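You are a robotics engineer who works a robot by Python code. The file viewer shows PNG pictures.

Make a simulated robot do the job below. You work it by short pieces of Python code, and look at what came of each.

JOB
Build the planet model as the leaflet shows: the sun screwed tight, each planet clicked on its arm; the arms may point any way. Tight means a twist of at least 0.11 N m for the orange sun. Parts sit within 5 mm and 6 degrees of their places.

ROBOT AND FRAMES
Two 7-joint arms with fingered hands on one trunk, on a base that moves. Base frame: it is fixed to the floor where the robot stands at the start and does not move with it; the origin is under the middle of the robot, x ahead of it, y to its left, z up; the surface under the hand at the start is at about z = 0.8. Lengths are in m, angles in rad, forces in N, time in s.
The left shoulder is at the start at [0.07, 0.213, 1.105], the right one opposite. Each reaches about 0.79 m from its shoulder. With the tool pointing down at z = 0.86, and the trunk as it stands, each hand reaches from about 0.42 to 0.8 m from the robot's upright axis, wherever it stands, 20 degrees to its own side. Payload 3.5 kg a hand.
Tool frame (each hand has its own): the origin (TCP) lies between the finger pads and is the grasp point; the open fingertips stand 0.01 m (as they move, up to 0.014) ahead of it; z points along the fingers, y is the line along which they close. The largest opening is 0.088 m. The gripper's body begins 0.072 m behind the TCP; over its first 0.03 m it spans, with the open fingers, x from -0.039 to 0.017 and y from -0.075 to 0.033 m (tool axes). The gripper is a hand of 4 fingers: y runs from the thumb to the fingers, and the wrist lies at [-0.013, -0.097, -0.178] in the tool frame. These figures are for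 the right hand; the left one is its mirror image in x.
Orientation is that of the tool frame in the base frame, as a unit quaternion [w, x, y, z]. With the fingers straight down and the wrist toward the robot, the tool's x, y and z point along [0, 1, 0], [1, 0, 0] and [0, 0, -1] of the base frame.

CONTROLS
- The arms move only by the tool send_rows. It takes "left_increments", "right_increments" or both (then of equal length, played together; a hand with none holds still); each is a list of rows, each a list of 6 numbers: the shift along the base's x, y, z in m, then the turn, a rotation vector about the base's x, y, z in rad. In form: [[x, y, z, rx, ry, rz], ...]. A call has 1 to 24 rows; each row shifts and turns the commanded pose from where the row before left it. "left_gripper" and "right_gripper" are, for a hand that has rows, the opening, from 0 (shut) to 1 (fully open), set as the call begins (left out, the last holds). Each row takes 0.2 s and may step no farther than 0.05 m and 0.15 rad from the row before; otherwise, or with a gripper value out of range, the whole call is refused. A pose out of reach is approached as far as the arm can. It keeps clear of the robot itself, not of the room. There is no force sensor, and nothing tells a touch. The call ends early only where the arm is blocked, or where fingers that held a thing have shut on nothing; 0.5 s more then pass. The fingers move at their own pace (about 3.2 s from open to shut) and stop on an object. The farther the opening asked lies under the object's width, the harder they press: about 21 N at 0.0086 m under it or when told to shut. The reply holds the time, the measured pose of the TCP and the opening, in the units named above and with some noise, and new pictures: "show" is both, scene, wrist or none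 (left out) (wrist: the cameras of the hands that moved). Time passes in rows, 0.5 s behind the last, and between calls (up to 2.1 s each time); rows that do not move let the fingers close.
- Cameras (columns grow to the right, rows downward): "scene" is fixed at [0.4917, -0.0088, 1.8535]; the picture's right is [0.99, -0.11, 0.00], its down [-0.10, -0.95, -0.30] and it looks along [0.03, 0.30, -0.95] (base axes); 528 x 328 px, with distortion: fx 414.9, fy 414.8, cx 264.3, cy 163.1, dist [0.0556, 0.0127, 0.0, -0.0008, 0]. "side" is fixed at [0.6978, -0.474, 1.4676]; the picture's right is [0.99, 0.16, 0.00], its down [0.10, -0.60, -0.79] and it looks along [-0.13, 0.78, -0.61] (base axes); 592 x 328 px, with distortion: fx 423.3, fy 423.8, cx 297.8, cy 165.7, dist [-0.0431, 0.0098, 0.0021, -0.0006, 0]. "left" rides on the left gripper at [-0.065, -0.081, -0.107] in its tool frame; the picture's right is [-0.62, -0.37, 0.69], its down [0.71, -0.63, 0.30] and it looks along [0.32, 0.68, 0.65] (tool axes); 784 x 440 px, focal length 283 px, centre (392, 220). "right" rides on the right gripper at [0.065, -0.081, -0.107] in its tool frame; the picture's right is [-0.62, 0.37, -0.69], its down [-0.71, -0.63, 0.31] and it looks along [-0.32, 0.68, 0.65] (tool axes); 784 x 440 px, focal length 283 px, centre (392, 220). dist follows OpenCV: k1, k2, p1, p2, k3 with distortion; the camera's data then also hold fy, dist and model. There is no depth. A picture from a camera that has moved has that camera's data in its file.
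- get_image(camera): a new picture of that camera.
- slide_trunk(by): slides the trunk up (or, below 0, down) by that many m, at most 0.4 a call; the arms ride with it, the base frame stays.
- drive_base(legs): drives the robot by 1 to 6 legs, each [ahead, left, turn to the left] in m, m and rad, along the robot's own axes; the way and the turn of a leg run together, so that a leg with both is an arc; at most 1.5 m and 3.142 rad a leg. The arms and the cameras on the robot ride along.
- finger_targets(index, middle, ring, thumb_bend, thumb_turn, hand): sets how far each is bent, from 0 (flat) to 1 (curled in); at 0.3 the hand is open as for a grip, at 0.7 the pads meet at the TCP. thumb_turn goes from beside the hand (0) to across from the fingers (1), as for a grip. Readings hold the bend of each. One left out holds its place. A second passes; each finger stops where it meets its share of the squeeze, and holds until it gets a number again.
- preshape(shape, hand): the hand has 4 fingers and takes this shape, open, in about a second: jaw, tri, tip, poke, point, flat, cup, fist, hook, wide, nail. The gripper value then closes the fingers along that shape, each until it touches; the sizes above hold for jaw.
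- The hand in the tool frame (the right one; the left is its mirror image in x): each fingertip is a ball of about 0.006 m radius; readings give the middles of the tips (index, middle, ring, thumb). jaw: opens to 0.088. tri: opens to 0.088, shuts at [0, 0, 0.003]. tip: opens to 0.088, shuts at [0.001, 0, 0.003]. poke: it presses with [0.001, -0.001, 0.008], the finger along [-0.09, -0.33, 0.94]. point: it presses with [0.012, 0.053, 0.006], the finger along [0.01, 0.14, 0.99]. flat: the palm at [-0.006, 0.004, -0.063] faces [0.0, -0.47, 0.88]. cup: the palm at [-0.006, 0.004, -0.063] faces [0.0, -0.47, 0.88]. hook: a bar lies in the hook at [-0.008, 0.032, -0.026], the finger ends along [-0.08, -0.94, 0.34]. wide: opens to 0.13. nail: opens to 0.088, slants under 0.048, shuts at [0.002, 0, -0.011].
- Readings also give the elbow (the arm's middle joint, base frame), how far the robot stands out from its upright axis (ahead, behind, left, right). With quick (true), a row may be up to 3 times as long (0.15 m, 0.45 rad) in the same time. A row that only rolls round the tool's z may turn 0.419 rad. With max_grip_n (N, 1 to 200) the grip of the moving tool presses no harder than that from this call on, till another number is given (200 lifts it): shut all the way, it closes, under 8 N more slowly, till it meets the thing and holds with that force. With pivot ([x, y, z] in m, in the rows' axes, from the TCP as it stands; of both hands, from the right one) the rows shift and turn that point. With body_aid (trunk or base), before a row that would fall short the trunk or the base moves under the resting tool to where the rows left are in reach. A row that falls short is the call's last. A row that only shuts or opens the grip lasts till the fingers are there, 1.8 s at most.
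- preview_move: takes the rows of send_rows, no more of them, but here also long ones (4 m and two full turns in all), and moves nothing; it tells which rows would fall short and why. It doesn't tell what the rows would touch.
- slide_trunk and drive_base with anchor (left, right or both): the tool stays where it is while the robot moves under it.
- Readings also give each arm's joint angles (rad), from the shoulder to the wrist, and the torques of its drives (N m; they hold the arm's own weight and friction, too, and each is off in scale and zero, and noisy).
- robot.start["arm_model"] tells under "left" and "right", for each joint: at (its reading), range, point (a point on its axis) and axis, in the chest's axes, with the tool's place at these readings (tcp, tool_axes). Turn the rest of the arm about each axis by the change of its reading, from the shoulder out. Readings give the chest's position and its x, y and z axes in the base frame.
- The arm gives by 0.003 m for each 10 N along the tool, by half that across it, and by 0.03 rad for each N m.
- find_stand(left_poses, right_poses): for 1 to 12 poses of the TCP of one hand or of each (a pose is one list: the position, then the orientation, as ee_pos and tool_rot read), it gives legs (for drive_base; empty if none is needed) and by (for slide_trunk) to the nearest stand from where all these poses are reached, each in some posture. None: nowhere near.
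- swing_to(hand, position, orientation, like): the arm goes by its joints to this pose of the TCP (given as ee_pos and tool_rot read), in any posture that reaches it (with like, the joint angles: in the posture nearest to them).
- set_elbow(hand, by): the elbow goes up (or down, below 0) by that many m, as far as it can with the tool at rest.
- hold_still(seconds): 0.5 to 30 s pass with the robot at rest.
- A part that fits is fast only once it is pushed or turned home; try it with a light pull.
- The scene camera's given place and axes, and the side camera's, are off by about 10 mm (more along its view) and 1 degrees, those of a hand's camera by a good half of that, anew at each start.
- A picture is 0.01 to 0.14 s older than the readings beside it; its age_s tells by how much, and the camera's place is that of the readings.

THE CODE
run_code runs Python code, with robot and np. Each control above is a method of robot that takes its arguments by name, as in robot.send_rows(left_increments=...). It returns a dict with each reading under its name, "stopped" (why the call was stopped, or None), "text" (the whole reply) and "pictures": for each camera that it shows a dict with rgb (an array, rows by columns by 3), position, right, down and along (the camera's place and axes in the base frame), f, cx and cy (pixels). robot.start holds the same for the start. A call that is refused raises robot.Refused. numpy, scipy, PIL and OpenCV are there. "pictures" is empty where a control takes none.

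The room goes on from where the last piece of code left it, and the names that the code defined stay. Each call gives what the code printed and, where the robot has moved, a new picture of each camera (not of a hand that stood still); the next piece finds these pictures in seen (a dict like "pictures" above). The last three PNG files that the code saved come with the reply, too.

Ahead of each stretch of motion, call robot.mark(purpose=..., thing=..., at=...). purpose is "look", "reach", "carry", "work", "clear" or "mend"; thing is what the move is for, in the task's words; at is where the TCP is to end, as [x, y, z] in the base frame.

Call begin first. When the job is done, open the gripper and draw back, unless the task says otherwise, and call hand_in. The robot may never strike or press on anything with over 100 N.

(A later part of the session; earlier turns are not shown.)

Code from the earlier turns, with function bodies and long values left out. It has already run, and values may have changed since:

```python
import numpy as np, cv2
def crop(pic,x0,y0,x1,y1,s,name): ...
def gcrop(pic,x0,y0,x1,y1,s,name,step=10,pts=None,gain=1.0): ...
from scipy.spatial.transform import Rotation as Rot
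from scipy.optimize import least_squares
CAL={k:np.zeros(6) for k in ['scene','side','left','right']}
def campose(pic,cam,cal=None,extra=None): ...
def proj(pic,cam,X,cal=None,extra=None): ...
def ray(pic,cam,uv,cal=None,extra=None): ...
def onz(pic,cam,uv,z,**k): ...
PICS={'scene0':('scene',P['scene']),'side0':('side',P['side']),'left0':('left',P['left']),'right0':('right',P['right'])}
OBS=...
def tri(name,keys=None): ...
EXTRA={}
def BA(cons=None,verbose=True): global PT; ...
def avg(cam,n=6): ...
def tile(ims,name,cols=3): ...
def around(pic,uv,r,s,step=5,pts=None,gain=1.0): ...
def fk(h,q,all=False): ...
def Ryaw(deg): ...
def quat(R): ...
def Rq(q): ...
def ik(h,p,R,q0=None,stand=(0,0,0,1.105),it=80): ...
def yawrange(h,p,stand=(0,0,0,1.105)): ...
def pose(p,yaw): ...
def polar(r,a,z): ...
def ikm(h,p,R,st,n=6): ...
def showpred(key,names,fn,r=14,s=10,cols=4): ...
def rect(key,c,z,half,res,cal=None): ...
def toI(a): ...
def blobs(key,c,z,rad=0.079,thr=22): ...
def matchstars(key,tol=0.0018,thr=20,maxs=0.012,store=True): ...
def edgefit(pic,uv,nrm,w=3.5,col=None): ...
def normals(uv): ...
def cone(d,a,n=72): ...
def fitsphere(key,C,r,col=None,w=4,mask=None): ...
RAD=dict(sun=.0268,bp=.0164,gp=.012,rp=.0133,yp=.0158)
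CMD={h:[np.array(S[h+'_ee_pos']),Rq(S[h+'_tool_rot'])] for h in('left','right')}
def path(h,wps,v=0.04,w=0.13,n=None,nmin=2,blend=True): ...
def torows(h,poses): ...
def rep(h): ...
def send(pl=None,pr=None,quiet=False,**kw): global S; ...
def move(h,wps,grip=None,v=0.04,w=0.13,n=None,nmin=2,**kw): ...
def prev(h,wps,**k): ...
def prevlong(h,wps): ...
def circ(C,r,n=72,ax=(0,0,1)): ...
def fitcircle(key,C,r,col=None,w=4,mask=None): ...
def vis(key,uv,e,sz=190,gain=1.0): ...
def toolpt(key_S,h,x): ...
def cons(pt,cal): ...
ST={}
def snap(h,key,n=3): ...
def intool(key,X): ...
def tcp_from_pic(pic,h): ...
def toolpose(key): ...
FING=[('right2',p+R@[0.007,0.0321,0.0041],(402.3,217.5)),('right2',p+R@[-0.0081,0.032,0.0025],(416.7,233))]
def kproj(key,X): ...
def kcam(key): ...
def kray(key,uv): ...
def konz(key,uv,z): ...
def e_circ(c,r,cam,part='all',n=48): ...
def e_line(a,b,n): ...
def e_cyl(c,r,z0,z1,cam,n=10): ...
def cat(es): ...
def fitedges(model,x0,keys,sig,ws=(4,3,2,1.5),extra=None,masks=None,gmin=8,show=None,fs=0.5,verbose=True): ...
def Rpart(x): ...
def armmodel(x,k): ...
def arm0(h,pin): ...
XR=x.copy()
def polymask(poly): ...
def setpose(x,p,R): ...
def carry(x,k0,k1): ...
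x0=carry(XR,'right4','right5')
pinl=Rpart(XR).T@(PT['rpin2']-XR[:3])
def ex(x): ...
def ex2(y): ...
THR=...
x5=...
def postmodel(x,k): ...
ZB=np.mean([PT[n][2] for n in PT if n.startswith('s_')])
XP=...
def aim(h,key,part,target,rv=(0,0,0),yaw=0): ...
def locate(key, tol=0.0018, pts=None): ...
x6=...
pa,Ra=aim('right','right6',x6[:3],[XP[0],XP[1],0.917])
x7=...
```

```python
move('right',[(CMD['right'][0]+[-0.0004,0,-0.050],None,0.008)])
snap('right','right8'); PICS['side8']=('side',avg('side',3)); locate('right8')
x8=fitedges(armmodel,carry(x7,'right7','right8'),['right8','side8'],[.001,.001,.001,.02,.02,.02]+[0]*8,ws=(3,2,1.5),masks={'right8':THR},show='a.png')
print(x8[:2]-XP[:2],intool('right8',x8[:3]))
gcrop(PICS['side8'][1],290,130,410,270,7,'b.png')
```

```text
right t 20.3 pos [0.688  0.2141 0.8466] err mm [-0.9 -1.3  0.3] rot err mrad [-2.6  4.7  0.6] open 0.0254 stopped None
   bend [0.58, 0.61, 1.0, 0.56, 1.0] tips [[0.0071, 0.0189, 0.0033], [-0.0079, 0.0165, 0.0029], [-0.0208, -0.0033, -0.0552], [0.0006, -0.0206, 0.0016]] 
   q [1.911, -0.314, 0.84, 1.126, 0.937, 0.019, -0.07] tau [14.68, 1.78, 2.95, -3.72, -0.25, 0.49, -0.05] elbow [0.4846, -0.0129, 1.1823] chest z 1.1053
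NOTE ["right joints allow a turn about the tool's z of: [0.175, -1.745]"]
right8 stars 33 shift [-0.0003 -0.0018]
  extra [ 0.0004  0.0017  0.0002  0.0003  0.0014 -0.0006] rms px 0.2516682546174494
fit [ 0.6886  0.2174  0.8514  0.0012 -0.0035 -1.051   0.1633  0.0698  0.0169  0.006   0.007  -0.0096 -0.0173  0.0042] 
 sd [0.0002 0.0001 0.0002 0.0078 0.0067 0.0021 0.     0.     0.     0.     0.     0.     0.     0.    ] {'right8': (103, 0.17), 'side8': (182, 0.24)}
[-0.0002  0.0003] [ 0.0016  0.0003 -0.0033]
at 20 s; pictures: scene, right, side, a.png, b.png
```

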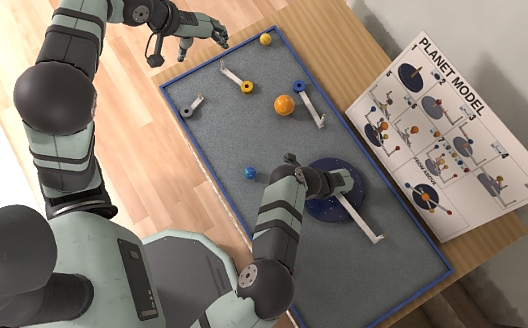

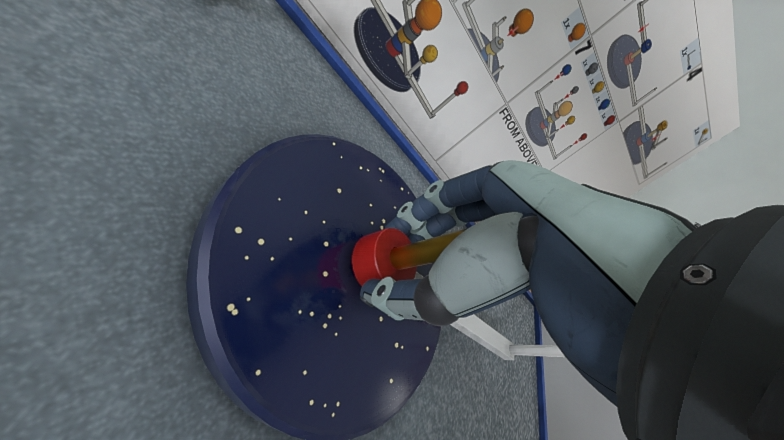

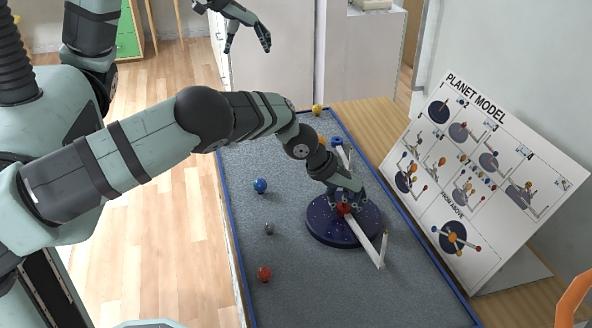

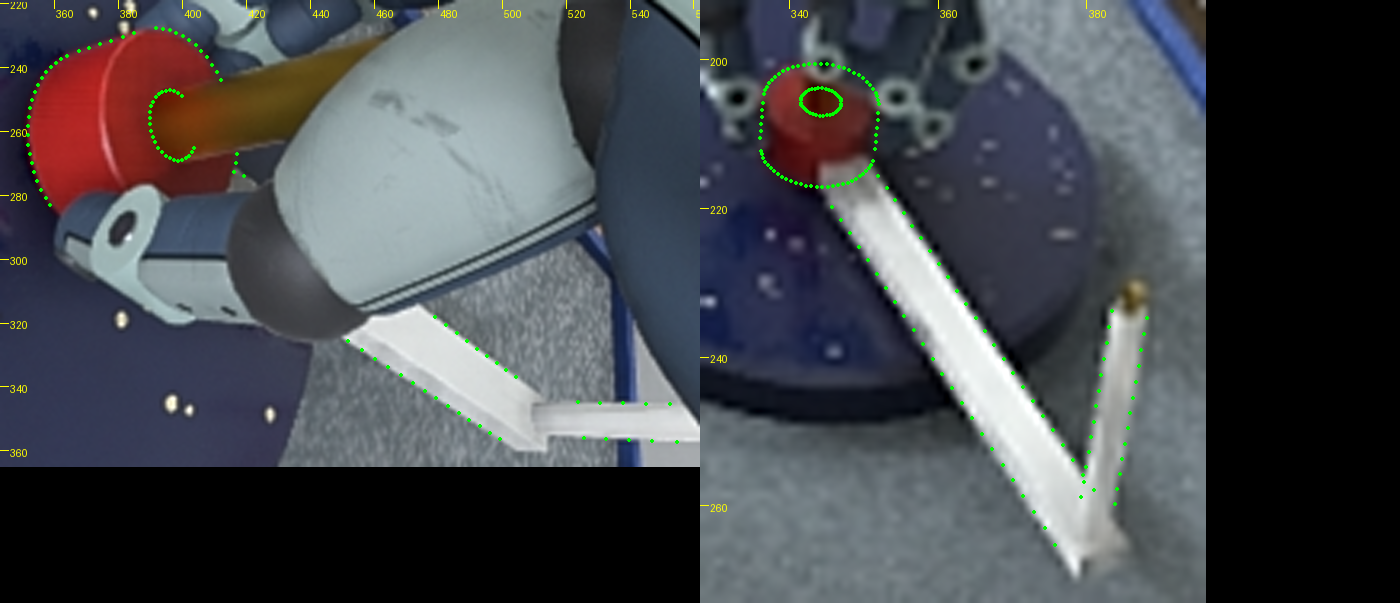

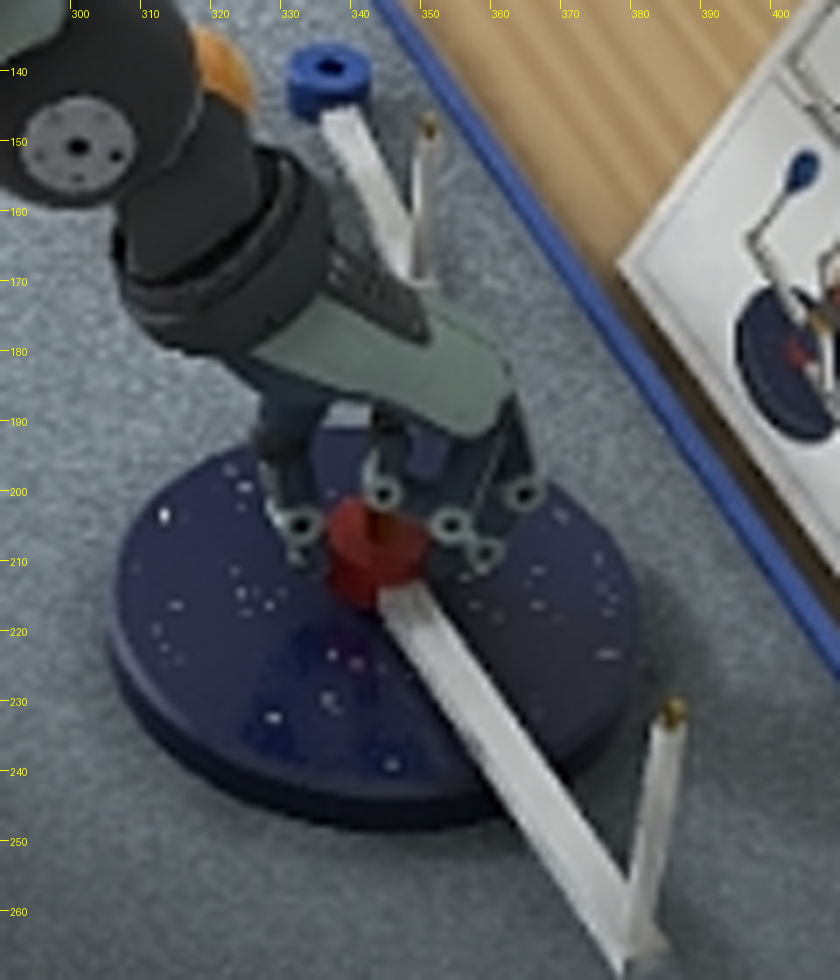

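```python
move('right',[(CMD['right'][0]+[0,0,-0.005],None,0.003)])
robot.mark(purpose="clear",thing="red arm",at=[0.56,-0.06,1.0])
move('right',[(CMD['right'][0],None)],grip=0.55,n=3)
snap('right','right9'); PICS['side9']=('side',avg('side',3)); locate('right9')
x0=x8.copy(); x0[2]=0.8442
x9=fitedges(armmodel,x0,['right9','side9'],[.001,.001,.002,.02,.02,.05]+[0]*8,ws=(4,3,2,1.5),masks={'right9':THR},show='a.png')
```

```text
right t 21.2 pos [0.6871 0.2139 0.8406] err mm [-1.8 -1.5 -0.7] rot err mrad [-4.2  5.9  0.5] open 0.0254 stopped None
   bend [0.58, 0.61, 1.0, 0.56, 1.0] tips [[0.0071, 0.0189, 0.0033], [-0.0079, 0.0165, 0.0029], [-0.0208, -0.0033, -0.0552], [0.0006, -0.0206, 0.0016]] 
   q [1.873, -0.3, 0.883, 1.105, 0.969, 0.063, -0.112] tau [15.14, 1.53, 3.16, -3.22, -0.5, 0.48, 0.01] elbow [0.49, -0.0115, 1.172] chest z 1.1053
NOTE ["right joints allow a turn about the tool's z of: [0.175, -1.745]"]
right t 23.0 pos [0.687  0.2142 0.8406] err mm [-1.9 -1.2 -0.7] rot err mrad [-4.2  5.9  0.5] open 0.0483 stopped None
   bend [0.48, 0.48, 0.95, 0.48, 1.0] tips [[0.008, 0.0302, 0.0031], [-0.0073, 0.0292, 0.0032], [-0.0211, -0.0059, -0.0467], [0.0001, -0.0313, 0.0027]] 
   q [1.874, -0.3, 0.883, 1.105, 0.969, 0.063, -0.11] tau [15.18, 2.91, 3.0, -3.17, -0.12, 0.42, -0.03] elbow [0.4883, -0.0156, 1.1709] chest z 1.1053
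NOTE ["right joints allow a turn about the tool's z of: [0.175, -1.745]"]
right9 stars 31 shift [0.0003 0.0002]
  extra [ 0.0001 -0.0002 -0.0003 -0.0001  0.0007 -0.0008] rms px 0.2818423150212336
fit [ 0.6885  0.2175  0.8441  0.0045 -0.0039 -1.0429  0.1633  0.0698  0.0169  0.006   0.007  -0.0096 -0.0173  0.0042] 
 sd [0.0002 0.0001 0.0002 0.0081 0.0068 0.002  0.     0.     0.     0.     0.     0.     0.     0.    ] {'right9': (103, 0.22), 'side9': (182, 0.28)}
at 23 s; pictures: scene, right, side, a.png
```

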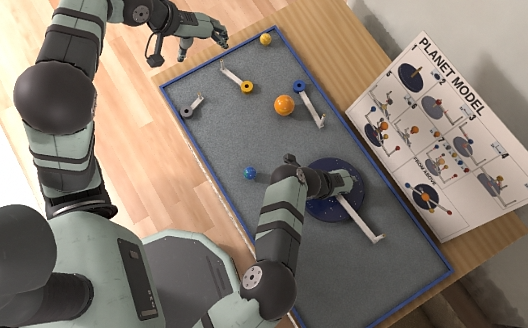

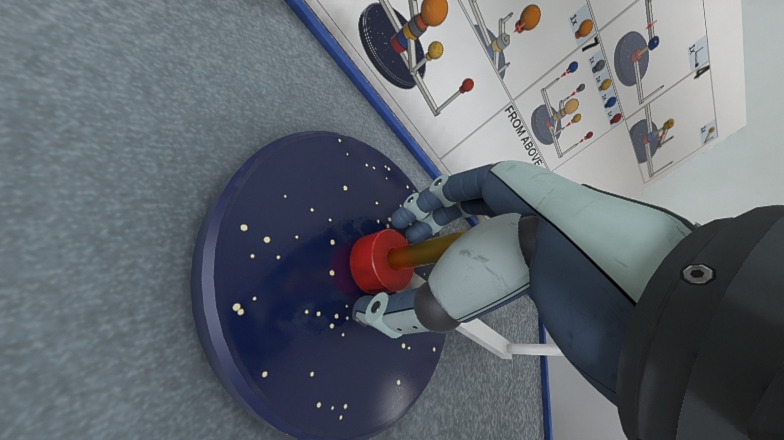

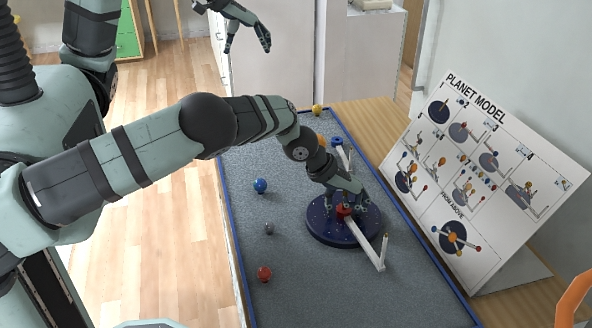

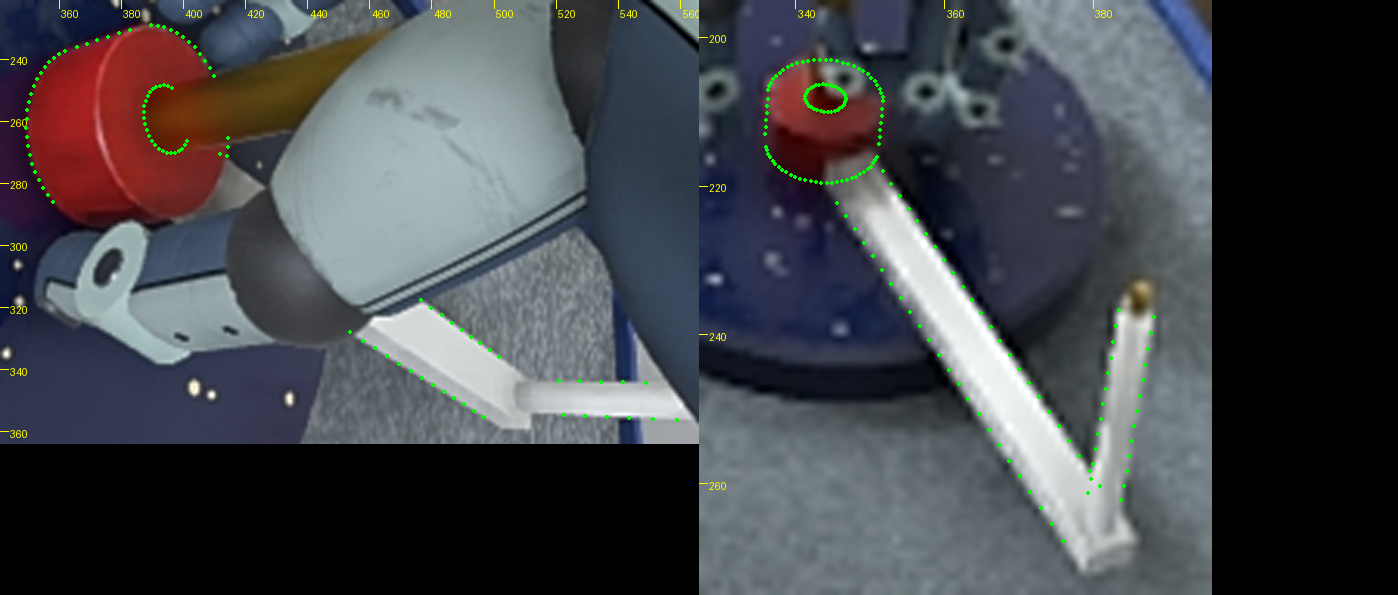

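```python
XRED=x9.copy()
XB=fitedges(armmodel,np.r_[arm0('bh','bpin')[:8],XR[8:]],['left1','right1','left0','right5','scene5'],[.001,.001,.0003,0,0,.02,.002]+[0]*7,ws=(2,1.5))
bh=XB[:3]
prevlong('left',[(bh+[0,0,.04],35),(bh+[0,0,-.005],35),(bh+[0,0,.1],35),(np.r_[XP[:2],0.95],-80),(np.r_[XP[:2],0.857],-80)])
c=CMD['right'][0]
move('right',[(c+[0,0,0.085],None,0.025)])
robot.mark(purpose="reach",thing="blue arm",at=[float(bh[0]),float(bh[1]),0.821])
S=robot.preshape(shape='tri',hand='left')
pr=path('right',[(c+[-0.02,-0.04,0.125],18),([0.60,-0.05,0.98],20)])
pl=path('left',[(bh+[-0.02,0,0.10],33),(bh+[0,0,0.04],35,0.03)],v=0.04)
send(pl,pr,left_gripper=0.56)
```

```text
fit [ 0.6472  0.5189  0.8259  0.      0.     -1.224   0.1281  0.0517  0.0169  0.006   0.007  -0.0096 -0.0173  0.0042] 
 sd [0.0001 0.0002 0.0002 0.     0.     0.0016 0.0002 0.     0.     0.     0.     0.     0.     0.    ] {'left1': (166, 0.15), 'right1': (166, 0.19), 'left0': (166, 0.18), 'right5': (54, 0.08), 'scene5': (166, 0.2)}
every row is in reach
left fingertips at the last pose, as now bent (base frame): [[0.692, 0.167, 0.854], [0.706, 0.169, 0.853], [0.72, 0.171, 0.856], [0.68, 0.266, 0.856]]
right t 24.4 pos [0.6888 0.2137 0.9269] err mm [-0.1 -1.7  0.6] rot err mrad [-4.2  5.9  0.5] open 0.0483 stopped None
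   bend [0.48, 0.48, 0.95, 0.48, 1.0] tips [[0.008, 0.0302, 0.0031], [-0.0073, 0.0292, 0.0032], [-0.0211, -0.0059, -0.0467], [0.0001, -0.0313, 0.0027]] 
   q [2.058, -0.271, 0.96, 1.134, 1.044, -0.077, -0.141] tau [14.9, 3.19, 2.92, -3.81, -0.13, 0.35, -0.03] elbow [0.4761, -0.027, 1.2196] chest z 1.1053
NOTE ["right joints allow a turn about the tool's z of: [0.175, -1.745]"]
left t 28.6 pos [0.6477 0.516  0.8655] err mm [ 0.5 -2.9 -0.4] rot err mrad [-4.4  4.5 -4.9] open 0.0486 stopped None
   bend [0.48, 0.48, 0.95, 0.48, 1.0] tips [[-0.0068, 0.0304, 0.0028], [0.0069, 0.0302, 0.003], [0.0214, -0.0057, -0.0458], [0.0001, -0.0309, 0.0027]] 
   q [2.035, -0.082, -0.677, 1.405, -0.457, -0.017, 0.469] tau [15.24, -1.6, -3.67, -3.03, 0.46, 0.32, 0.05] elbow [0.4189, 0.2878, 1.2195] chest z 1.1062
right t 28.6 pos [ 0.5988 -0.0492  0.9819] err mm [-1.2  0.8  1.9] rot err mrad [-3.8  5.1 -5.3] open 0.0483 stopped None
   bend [0.48, 0.48, 0.95, 0.48, 1.0] tips [[0.008, 0.0302, 0.0031], [-0.0073, 0.0292, 0.0032], [-0.0211, -0.0059, -0.0467], [0.0001, -0.0313, 0.0027]] 
   q [2.487, 0.737, 1.009, 2.363, 1.112, 0.113, -0.099] tau [9.08, -3.6, 4.17, -2.97, -0.35, 0.47, -0.01] elbow [0.4534, -0.3222, 1.283] chest z 1.1062
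NOTE ["left joints allow a turn about the tool's z of: [1.047, -1.571]", "right joints allow a turn about the tool's z of: [2.618, -3.491]"]
at 29 s; pictures: scene, right, left, side
```

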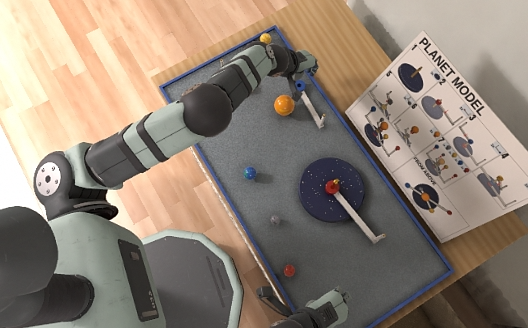

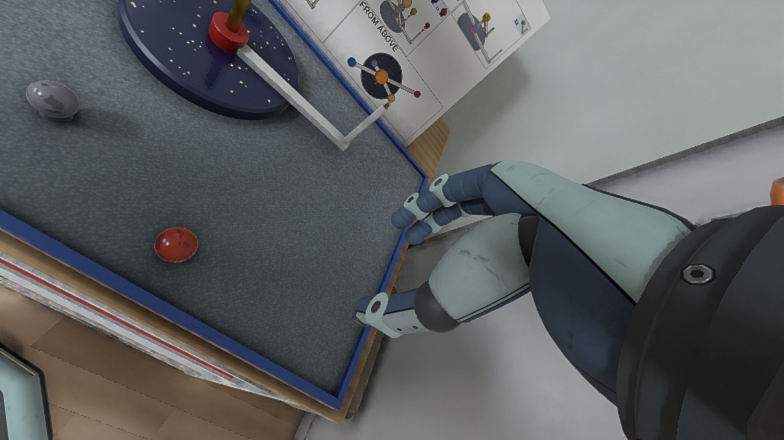

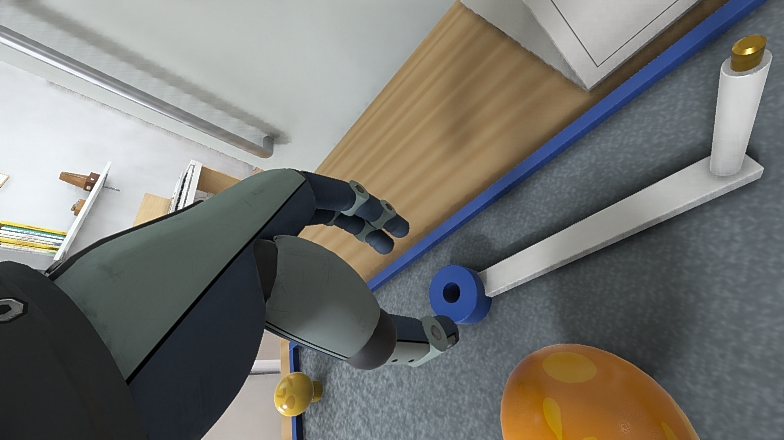

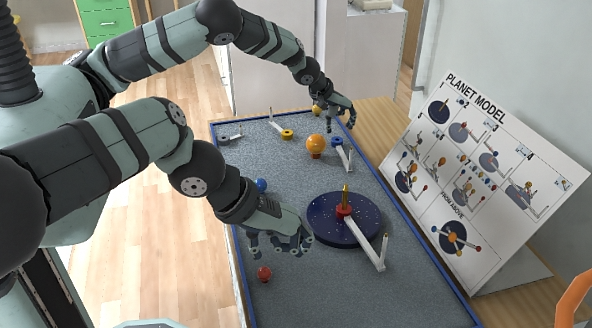

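```python
snap('left','left10'); snap('right','right10')
for c in('scene','side'): PICS[c+'10']=(c,avg(c,4))
OBS['left10']={}; OBS['right10']={}; ims=[]
uv,r,e,m,C=fitcircle('left10',konz('left10',(452,292),PT['bh'][2]),0.006,col=[.3,.3,-1]); print(uv,r,m,C); OBS['left10']['bh']=tuple(uv); ims.append(vis('left10',uv,e,gain=1.5))
for k,n in [('left10','sun'),('left10','yp'),('right10','rp'),('right10','gp')]:
    uv,r,e,m=fitsphere(k,PT[n],RAD[n],w=6 if n=='sun' else 3.5); print(n,uv,kproj(k,PT[n]),r,m); ims.append(vis(k,uv,e))
    if n!='sun': OBS[k][n]=tuple(uv)
tile(ims,'a.png',3)
matchstars('right10')
p,R=toolpose('left10'); tl=p+np.array(S['left_fingertips'])@R.T
p,R=toolpose('right10'); tr=p+np.array(S['right_fingertips'])@R.T
print(kproj('left10',tl),kproj('right10',tr))
tile([gcrop(PICS['left10'][1],335,170,475,370,4,None,10,kproj('left10',tl),1.5),gcrop(PICS['right10'][1],335,160,475,360,4,None,10,kproj('right10',tr),1.5)],'b.png',2)
showpred('left10',['BL','bpin'],'c.png',r=30,s=7)
```

```text
[451.3083 292.6232] 0.005992581810343255 0.024106686209497512 [0.6448 0.5198 0.8258]
sun [588.6114 433.4812] [589.258  424.9763] 0.026914436874326497 0.1756057092605225
yp [294.8674 393.8088] [296.4064 389.4369] 0.015749029595862354 0.19288761233241186
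rp [177.4826 244.9033] [175.1638 245.4357] 0.01342012054410902 0.2250207213762982
gp [53.6026 99.861 ] [52.0393 99.9516] 0.011923865816939844 0.1857405990215375
right10 stars 27 shift [0.0014 0.0002]
[[400.2607 229.9609]
 [385.9977 246.4878]
 [309.7768 303.4122]
 [443.9107 334.3124]] [[400.9669 218.5859]
 [415.2708 236.7624]
 [491.4512 279.8499]
 [367.322  310.5974]]
at 29 s; pictures: a.png, b.png, c.png
```

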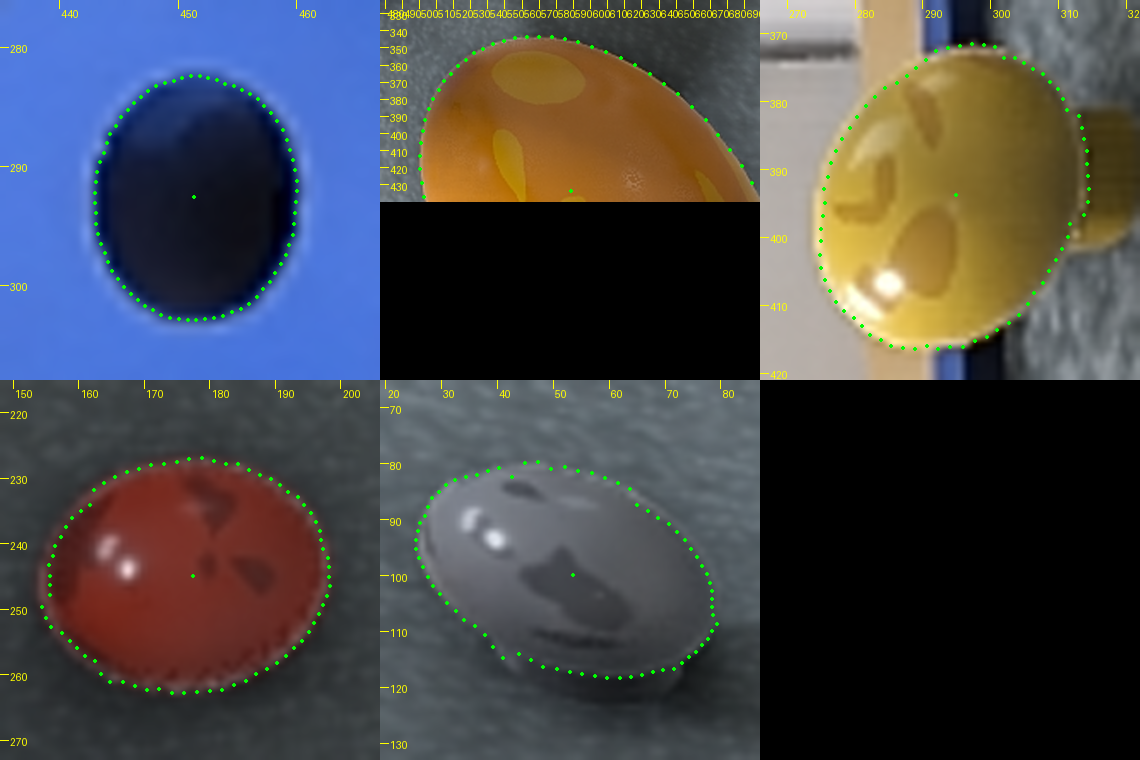

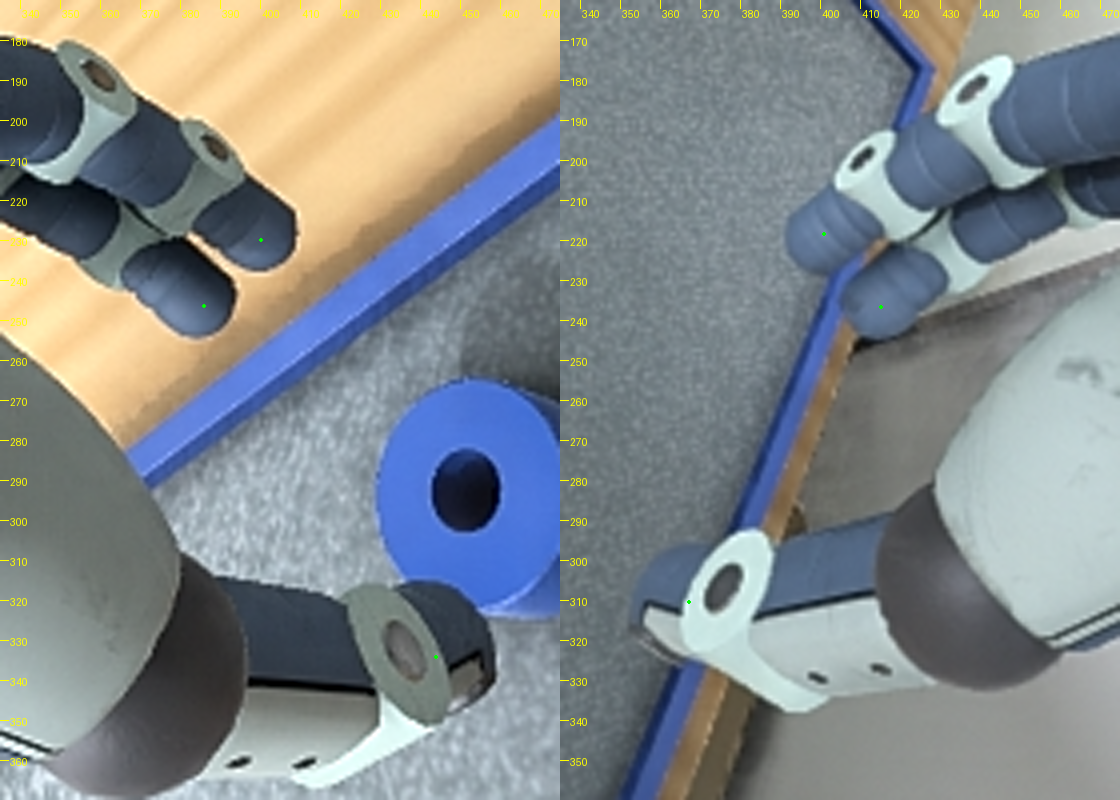

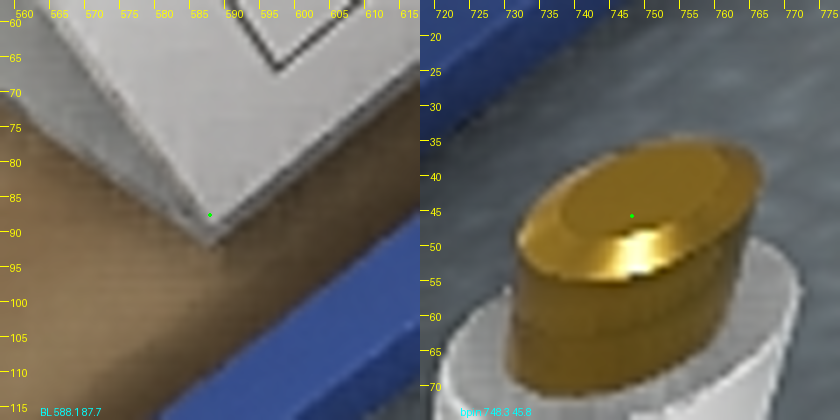

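```python
OBS['left10'].update(BL=(588,90),sun=(588.6,433.5),bpint=(749.8,41.8)); OBS['right5']['bpint']=(179.3,46.8)
FING+=[('left10',tl[0],(399.5,227.7)),('left10',tl[1],(383.8,244.3)),('right10',tr[0],(401.3,218.8)),('right10',tr[1],(414.7,235))]
for k in ['right6','right7','right8','right9']: matchstars(k)
old={n:v.copy() for n,v in PT.items()}
import time; t=time.time(); BA(cons); print(time.time()-t)
ZB=np.mean([PT[n][2] for n in PT if n.startswith('s_')]); print('ZB',ZB)
XP=fitedges(postmodel,XP+np.r_[(PT['post']-old['post'])[[0,1,2,2]],0,0],['right5','right2','right3','side5'],[.001,.001,.002,.002,.001,.001],ws=(2.5,2,1.5))
XB=fitedges(armmodel,np.r_[arm0('bh','bpin')[:8],XR[8:]],['left10','left1','right1','left0','right5'],[.001,.001,.0003,0,0,.02,.002,0,.0005,.0005,.001,.001,.001,.0005],ws=(2,1.5),show='a.png')
print(intool('left10',XB[:3]),toolpose('left10')[0]-CMD['left'][0])
```

```text
right6 stars 44 shift [0. 0.]
right7 stars 41 shift [-0.  0.]
right8 stars 33 shift [-0. -0.]
right9 stars 31 shift [ 0. -0.]
side0 rms 0.17 {}
scene0 rms 0.21 {}
left0 rms 0.23 {'post': (np.float64(-1.0), np.float64(-0.6))}
right0 rms 0.23 {'BL': (np.float64(-0.6), np.float64(-1.3))}
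left1 rms 0.19 {}
right1 rms 0.15 {}
scene1 rms 0.16 {}
side2 rms 0.31 {}
scene2 rms 0.17 {}
right2 rms 0.15 {}
right3 rms 0.21 {}
right5 rms 0.11 {}
left10 rms 0.07 {}
right10 rms 0.12 {}
right6 rms 0.08 {}
right7 rms 0.09 {}
right8 rms 0.07 {}
right9 rms 0.08 {}
scene [ 0.0007  0.0012 -0.0142 -0.0035 -0.0018  0.0064] [0.0034 0.0036 0.0015 0.0032 0.0031 0.0017]
side [ 0.006   0.002  -0.0045  0.0159 -0.0038 -0.001 ] [0.0018 0.0017 0.0015 0.0016 0.0019 0.0017]
left [-0.0033 -0.0019  0.0036 -0.0107 -0.0106 -0.0045] [0.0006 0.0006 0.0008 0.0019 0.002  0.0018]
right [-0.0037  0.0063 -0.0098  0.0039 -0.0083  0.0062] [0.0005 0.0004 0.0007 0.0014 0.0012 0.0013]
BL [0.7629 0.4336 0.8041] [0.0008 0.0005 0.0009]
BR [0.9412 0.0528 0.805 ] [0.0009 0.0007 0.0011]
TL [0.8983 0.4953 1.0659] [0.0009 0.0009 0.0008]
TR [1.0751 0.1154 1.0667] [0.001  0.0008 0.0009]
bh [0.6449 0.5179 0.8266] [0.0007 0.0006 0.0008]
bp [0.4833 0.2792 0.8324] [0.0005 0.0005 0.0008]
bpin [0.6881 0.3974 0.883 ] [0.0007 0.0005 0.0008]
bpint [0.6884 0.3974 0.8858] [0.0007 0.0005 0.0008]
c1 [0.2574 0.563  0.8143] [0.0014 0.0019 0.0018]
c2 [0.6032 0.7252 0.8143] [0.0013 0.0016 0.0017]
gh [0.3304 0.4739 0.8265] [0.0007 0.0008 0.0008]
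gp [0.5346 0.152  0.826 ] [0.0005 0.0005 0.0007]
gpin [0.3696 0.5123 0.8453] [0.0008 0.0009 0.0016]
post [0.6872 0.2168 0.9107] [0.0005 0.0004 0.0007]
rh [ 0.6665 -0.0006  0.8265] [0.0006 0.0006 0.0008]
rh2 [ 0.6166 -0.041   0.8265] [0.0005 0.0005 0.0008]
rp [0.5531 0.0269 0.8286] [0.0005 0.0005 0.0007]
rpin [0.823  0.0438 0.901 ] [0.0008 0.0007 0.0011]
rpin2 [0.7729 0.0046 0.9012] [0.0008 0.0006 0.0008]
sun [0.5941 0.4526 0.8482] [0.0007 0.0005 0.0008]
yh [0.5    0.5312 0.8265] [0.0008 0.0008 0.0008]
yp [0.5681 0.6705 0.8316] [0.0009 0.0011 0.0011]
ypin [0.4391 0.5968 0.8641] [0.0009 0.0013 0.0018]
4.853401184082031
ZB 0.8266002209377246
fit [0.6878 0.2166 0.8964 0.9098 0.0056 0.0033] 
 sd [0.0001 0.0001 0.0005 0.0004 0.0001 0.0002] {'right5': (80, 0.2), 'right2': (72, 0.15), 'right3': (72, 0.14), 'side5': (80, 0.49)}
fit [ 0.6448  0.5177  0.8268  0.      0.     -1.2209  0.128   0.0515  0.0166  0.0059  0.007  -0.0093 -0.0172  0.004 ] 
 sd [0.0001 0.0001 0.0002 0.     0.     0.0011 0.0001 0.     0.0001 0.0001 0.0002 0.0004 0.0004 0.    ] {'left10': (164, 0.19), 'left1': (166, 0.12), 'right1': (166, 0.16), 'left0': (166, 0.17), 'right5': (54, 0.15)}
[ 0.0019 -0.002   0.0393] [ 0.0005 -0.0016  0.0002]
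at 29 s; pictures: a.png
```

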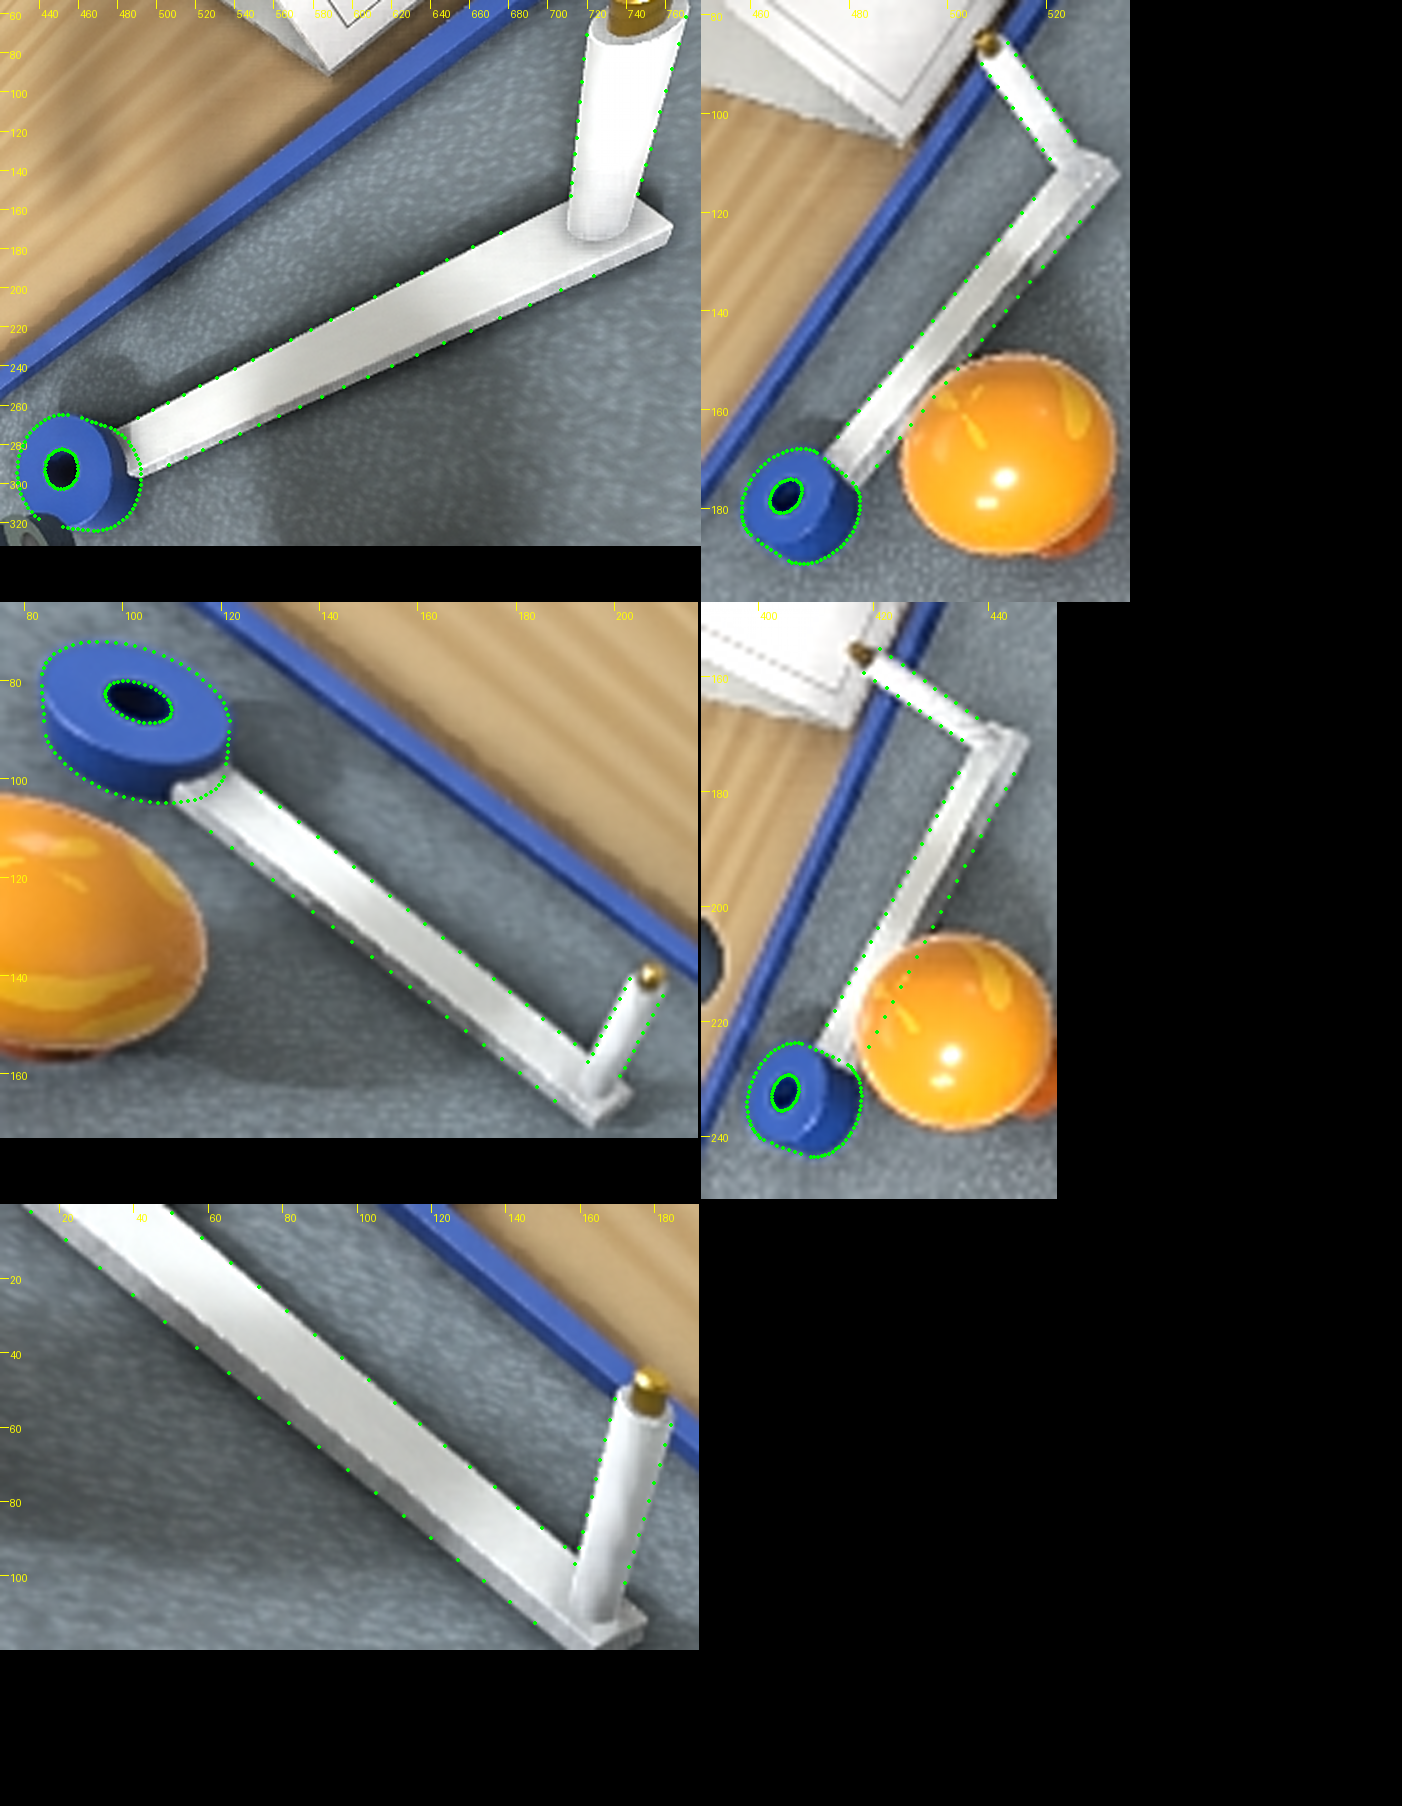

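```python
def graspto(h,key,X,xt):
    p,R=toolpose(key); return ST[key]['cmd'][h][0]+(np.array(X)-R@np.array(xt)-p)
g=graspto('left','left10',XB[:3],[0,-0.0005,-0.005])
move('left',[(g+[0,0,0.018],None,0.02),(g,None,0.012)])
snap('left','left11')
THL=polymask([(470,305),(430,288),(385,290),(372,280),(320,245),(270,230),(0,230),(0,440),(200,440),(270,330),(330,360),(370,375),(420,370),(462,345)])
xb11=fitedges(armmodel,XB,['left11'],[.002,.002,.0007,0,0,.02]+[0]*8,masks={'left11':THL})
t=intool('left11',xb11[:3]); print(t)
if np.abs(t-[0,0,-0.005]).max()<0.0025:
    move('left',[(CMD['left'][0],None)],grip=0.0,n=5,max_grip_n=18)
```

```text
left t 29.8 pos [0.6447 0.5188 0.8199] err mm [ 0.  -0.8 -1.7] rot err mrad [-4.4  4.5 -4.9] open 0.0486 stopped None
   bend [0.48, 0.48, 0.95, 0.48, 1.0] tips [[-0.0068, 0.0304, 0.0028], [0.0069, 0.0302, 0.003], [0.0214, -0.0057, -0.0458], [0.0001, -0.0309, 0.0027]] 
   q [1.937, -0.059, -0.646, 1.377, -0.412, 0.052, 0.473] tau [15.2, -1.06, -3.42, -2.8, 0.54, 0.43, 0.05] elbow [0.4255, 0.2936, 1.1908] chest z 1.1062
NOTE ["left joints allow a turn about the tool's z of: [0.873, -1.571]"]
fit [ 0.6443  0.5173  0.8262  0.      0.     -1.221   0.128   0.0515  0.0166  0.0059  0.007  -0.0093 -0.0172  0.004 ] 
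 sd [0.0001 0.0001 0.0001 0.     0.     0.0012 0.     0.     0.     0.     0.     0.     0.     0.    ] {'left11': (125, 0.22)}
[-0.0008  0.     -0.0055]
left t 32.0 pos [0.6449 0.5187 0.8202] err mm [ 0.2 -0.9 -1.4] rot err mrad [-4.4  4.5 -4.9] open 0.0262 stopped None
   bend [0.59, 0.59, 1.0, 0.56, 1.0] tips [[-0.0078, 0.018, 0.0029], [0.0064, 0.0183, 0.0024], [0.0214, -0.0067, -0.053], [0.0001, -0.0212, 0.0018]] 
   q [1.937, -0.059, -0.646, 1.377, -0.412, 0.052, 0.473] tau [15.53, -1.23, -3.52, -2.61, 0.47, 0.37, 0.02] elbow [0.4255, 0.2936, 1.1908] chest z 1.1062
NOTE ["left joints allow a turn about the tool's z of: [0.873, -1.571]"]
at 32 s; pictures: scene, left, side
```

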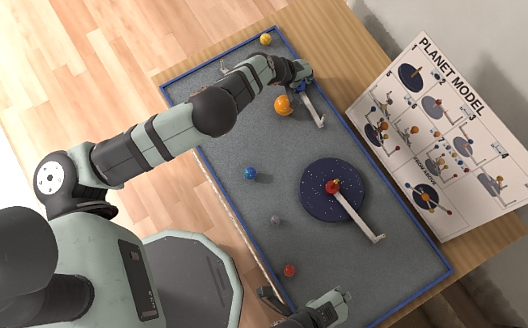

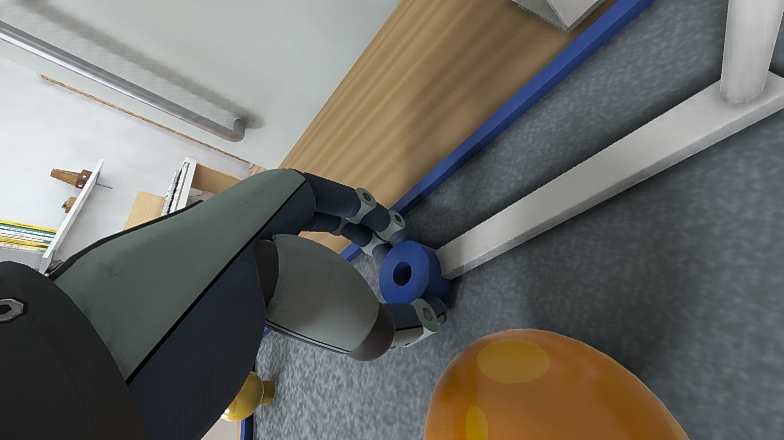

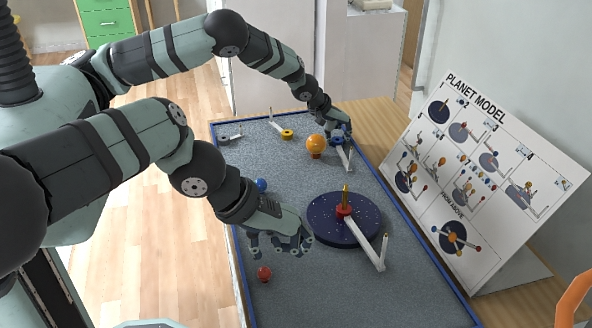

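```python
snap('left','left12')
robot.mark(purpose="carry",thing="blue arm",at=[float(XP[0]),float(XP[1]),0.858])
c=CMD['left'][0]
move('left',[(c+[0,0,0.02],35,0.015),(c+[0.002,-0.005,0.085],33),(c+[0.008,-0.06,0.125],10),(np.r_[XP[:2]+[-0.003,0.025],0.953],-74),(np.r_[XP[:2],0.950],-80,0.025)])
snap('left','left13')
for c in('scene','side'): PICS[c+'13']=(c,avg(c,3))
locate('left13')
```

```text
left t 36.6 pos [0.6907 0.2166 0.9514] err mm [ 2.9 -0.   1.4] rot err mrad [-0.2  2.   1.7] open 0.0261 stopped None
   bend [0.59, 0.59, 1.0, 0.56, 1.0] tips [[-0.0078, 0.018, 0.0029], [0.0064, 0.0183, 0.0024], [0.0213, -0.004, -0.0551], [0.0001, -0.0212, 0.0018]] 
   q [1.876, 0.068, 0.134, 0.607, -1.175, -1.031, -0.574] tau [17.24, -0.5, 1.78, -3.95, -0.3, 0.44, 0.05] elbow [0.4259, 0.3131, 1.1637] chest z 1.1064
NOTE ["left joints allow a turn about the tool's z of: [0.175, 0.0]"]
left13 stars 34 shift [-0.0008 -0.0024]
  extra [0.0009 0.002  0.0001 0.0016 0.0001 0.0003] rms px 0.16984361586310492
at 37 s; pictures: scene, left, side
```

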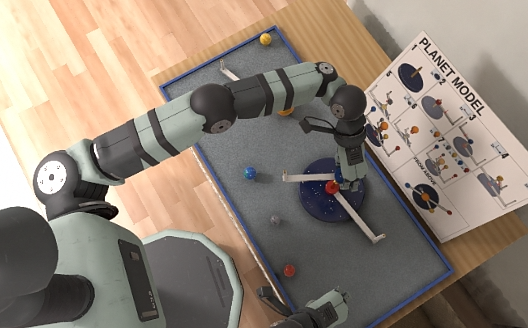

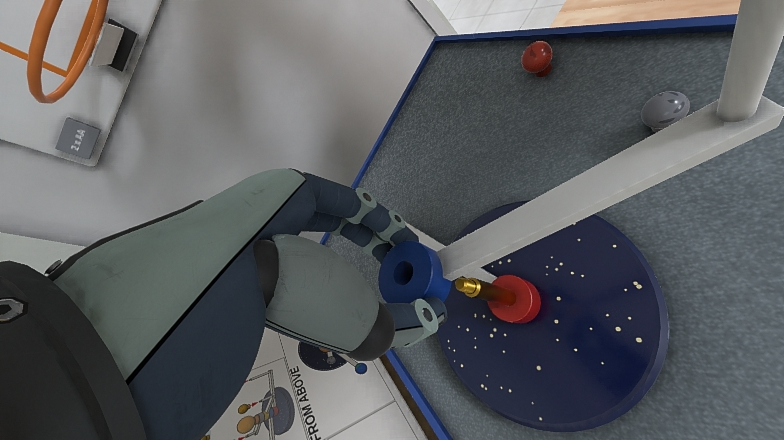

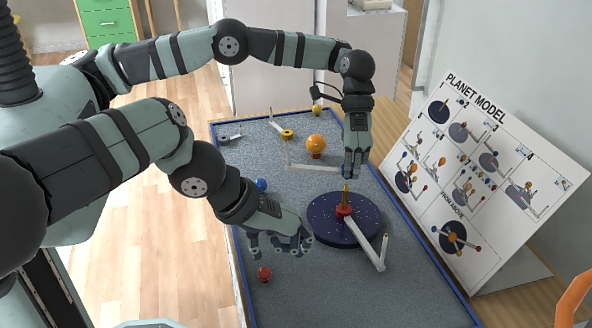

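```python
def rebase():
    global ZB,XP
    old=PT['post'].copy(); BA(cons,False)
    ZB=np.mean([PT[n][2] for n in PT if n.startswith('s_')])
    XP=fitedges(postmodel,XP+np.r_[(PT['post']-old)[[0,1,2,2]],0,0],['right5','right2','right3','side5'],[.001,.001,.002,.002,.001,.001],ws=(2,1.5),verbose=False)
    print('ZB',ZB,'XP',XP,CAL['left'],CAL['right'])
matchstars('left13')
uv,r,e,m=fitsphere('left13',PT['rp'],RAD['rp'],w=3); print(uv,kproj('left13',PT['rp']),r,m); OBS['left13']['rp']=tuple(uv)
rebase(); print(EXTRA['left13'])
xb12=fitedges(armmodel,XB,['left12'],[.002,.002,.001,.01,.01,.03]+[0]*8,ws=(8,5,3,2,1.5),masks={'left12':THL})
x0=carry(xb12,'left12','left13')
def initpts(x0,key,pairs):
    def f(y):
        x=x0.copy();x[:6]=y
        return np.r_[np.concatenate([(kproj(key,x[:3]+Rpart(x)@np.array(a))-b)/1. for a,b in pairs]),(y-x0[:6])/np.array([.001]*3+[.04,.04,.02])]
    x=x0.copy(); x[:6]=least_squares(f,x0[:6],x_scale=0.001).x; return x
x0=initpts(x0,'left13',[([0,0,0],(403,272)),([x0[6],0,x0[11]],(738,111))]); print(x0)
xb13=fitedges(armmodel,x0,['left13','side13','scene13'],[.001,.001,.001,.04,.04,.04]+[0]*8,ws=(5,3,2,1.5),masks={'left13':THL},show='a.png')
print(intool('left12',xb12[:3]),intool('left13',xb13[:3]),xb13[:2]-XP[:2])
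X=postmodel(XP,'left13')[0]; gcrop(PICS['left13'][1],440,260,550,330,9,'b.png',10,kproj('left13',X),1.3)
```

```text
left13 stars 34 shift [ 0. -0.]
[537.2862  57.0237] [536.6973  57.5318] 0.013356494348476862 0.2150389540531127
ZB 0.8269879595967042 XP [0.6873 0.2164 0.8968 0.9102 0.0056 0.0033] [-0.0034 -0.0015  0.0027 -0.0119 -0.0103 -0.0049] [-0.0036  0.0065 -0.0105  0.0046 -0.0084  0.0054]
[ 0.0003  0.0006 -0.      0.0022 -0.0007  0.0012]
fit [ 0.6437  0.517   0.8267 -0.0007  0.0056 -1.2252  0.128   0.0515  0.0166  0.0059  0.007  -0.0093 -0.0172  0.004 ] 
 sd [0.0001 0.0002 0.0003 0.0043 0.007  0.0029 0.     0.     0.     0.     0.     0.     0.     0.    ] {'left12': (127, 0.2)}
[ 0.691   0.216   0.9577  0.0018 -0.0646  3.0449  0.128   0.0515  0.0166  0.0059  0.007  -0.0093 -0.0172  0.004 ]
fit [ 0.691   0.2163  0.9575  0.0099 -0.0773  3.0534  0.128   0.0515  0.0166  0.0059  0.007  -0.0093 -0.0172  0.004 ] 
 sd [0.0001 0.0001 0.0002 0.0054 0.0034 0.0019 0.     0.     0.     0.     0.     0.     0.     0.    ] {'left13': (125, 0.26), 'side13': (160, 0.65), 'scene13': (158, 0.49)}
[-0.0006 -0.0008 -0.0058] [-0.001  -0.0006 -0.0053] [ 0.0036 -0.0001]
at 37 s; pictures: a.png, b.png
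```

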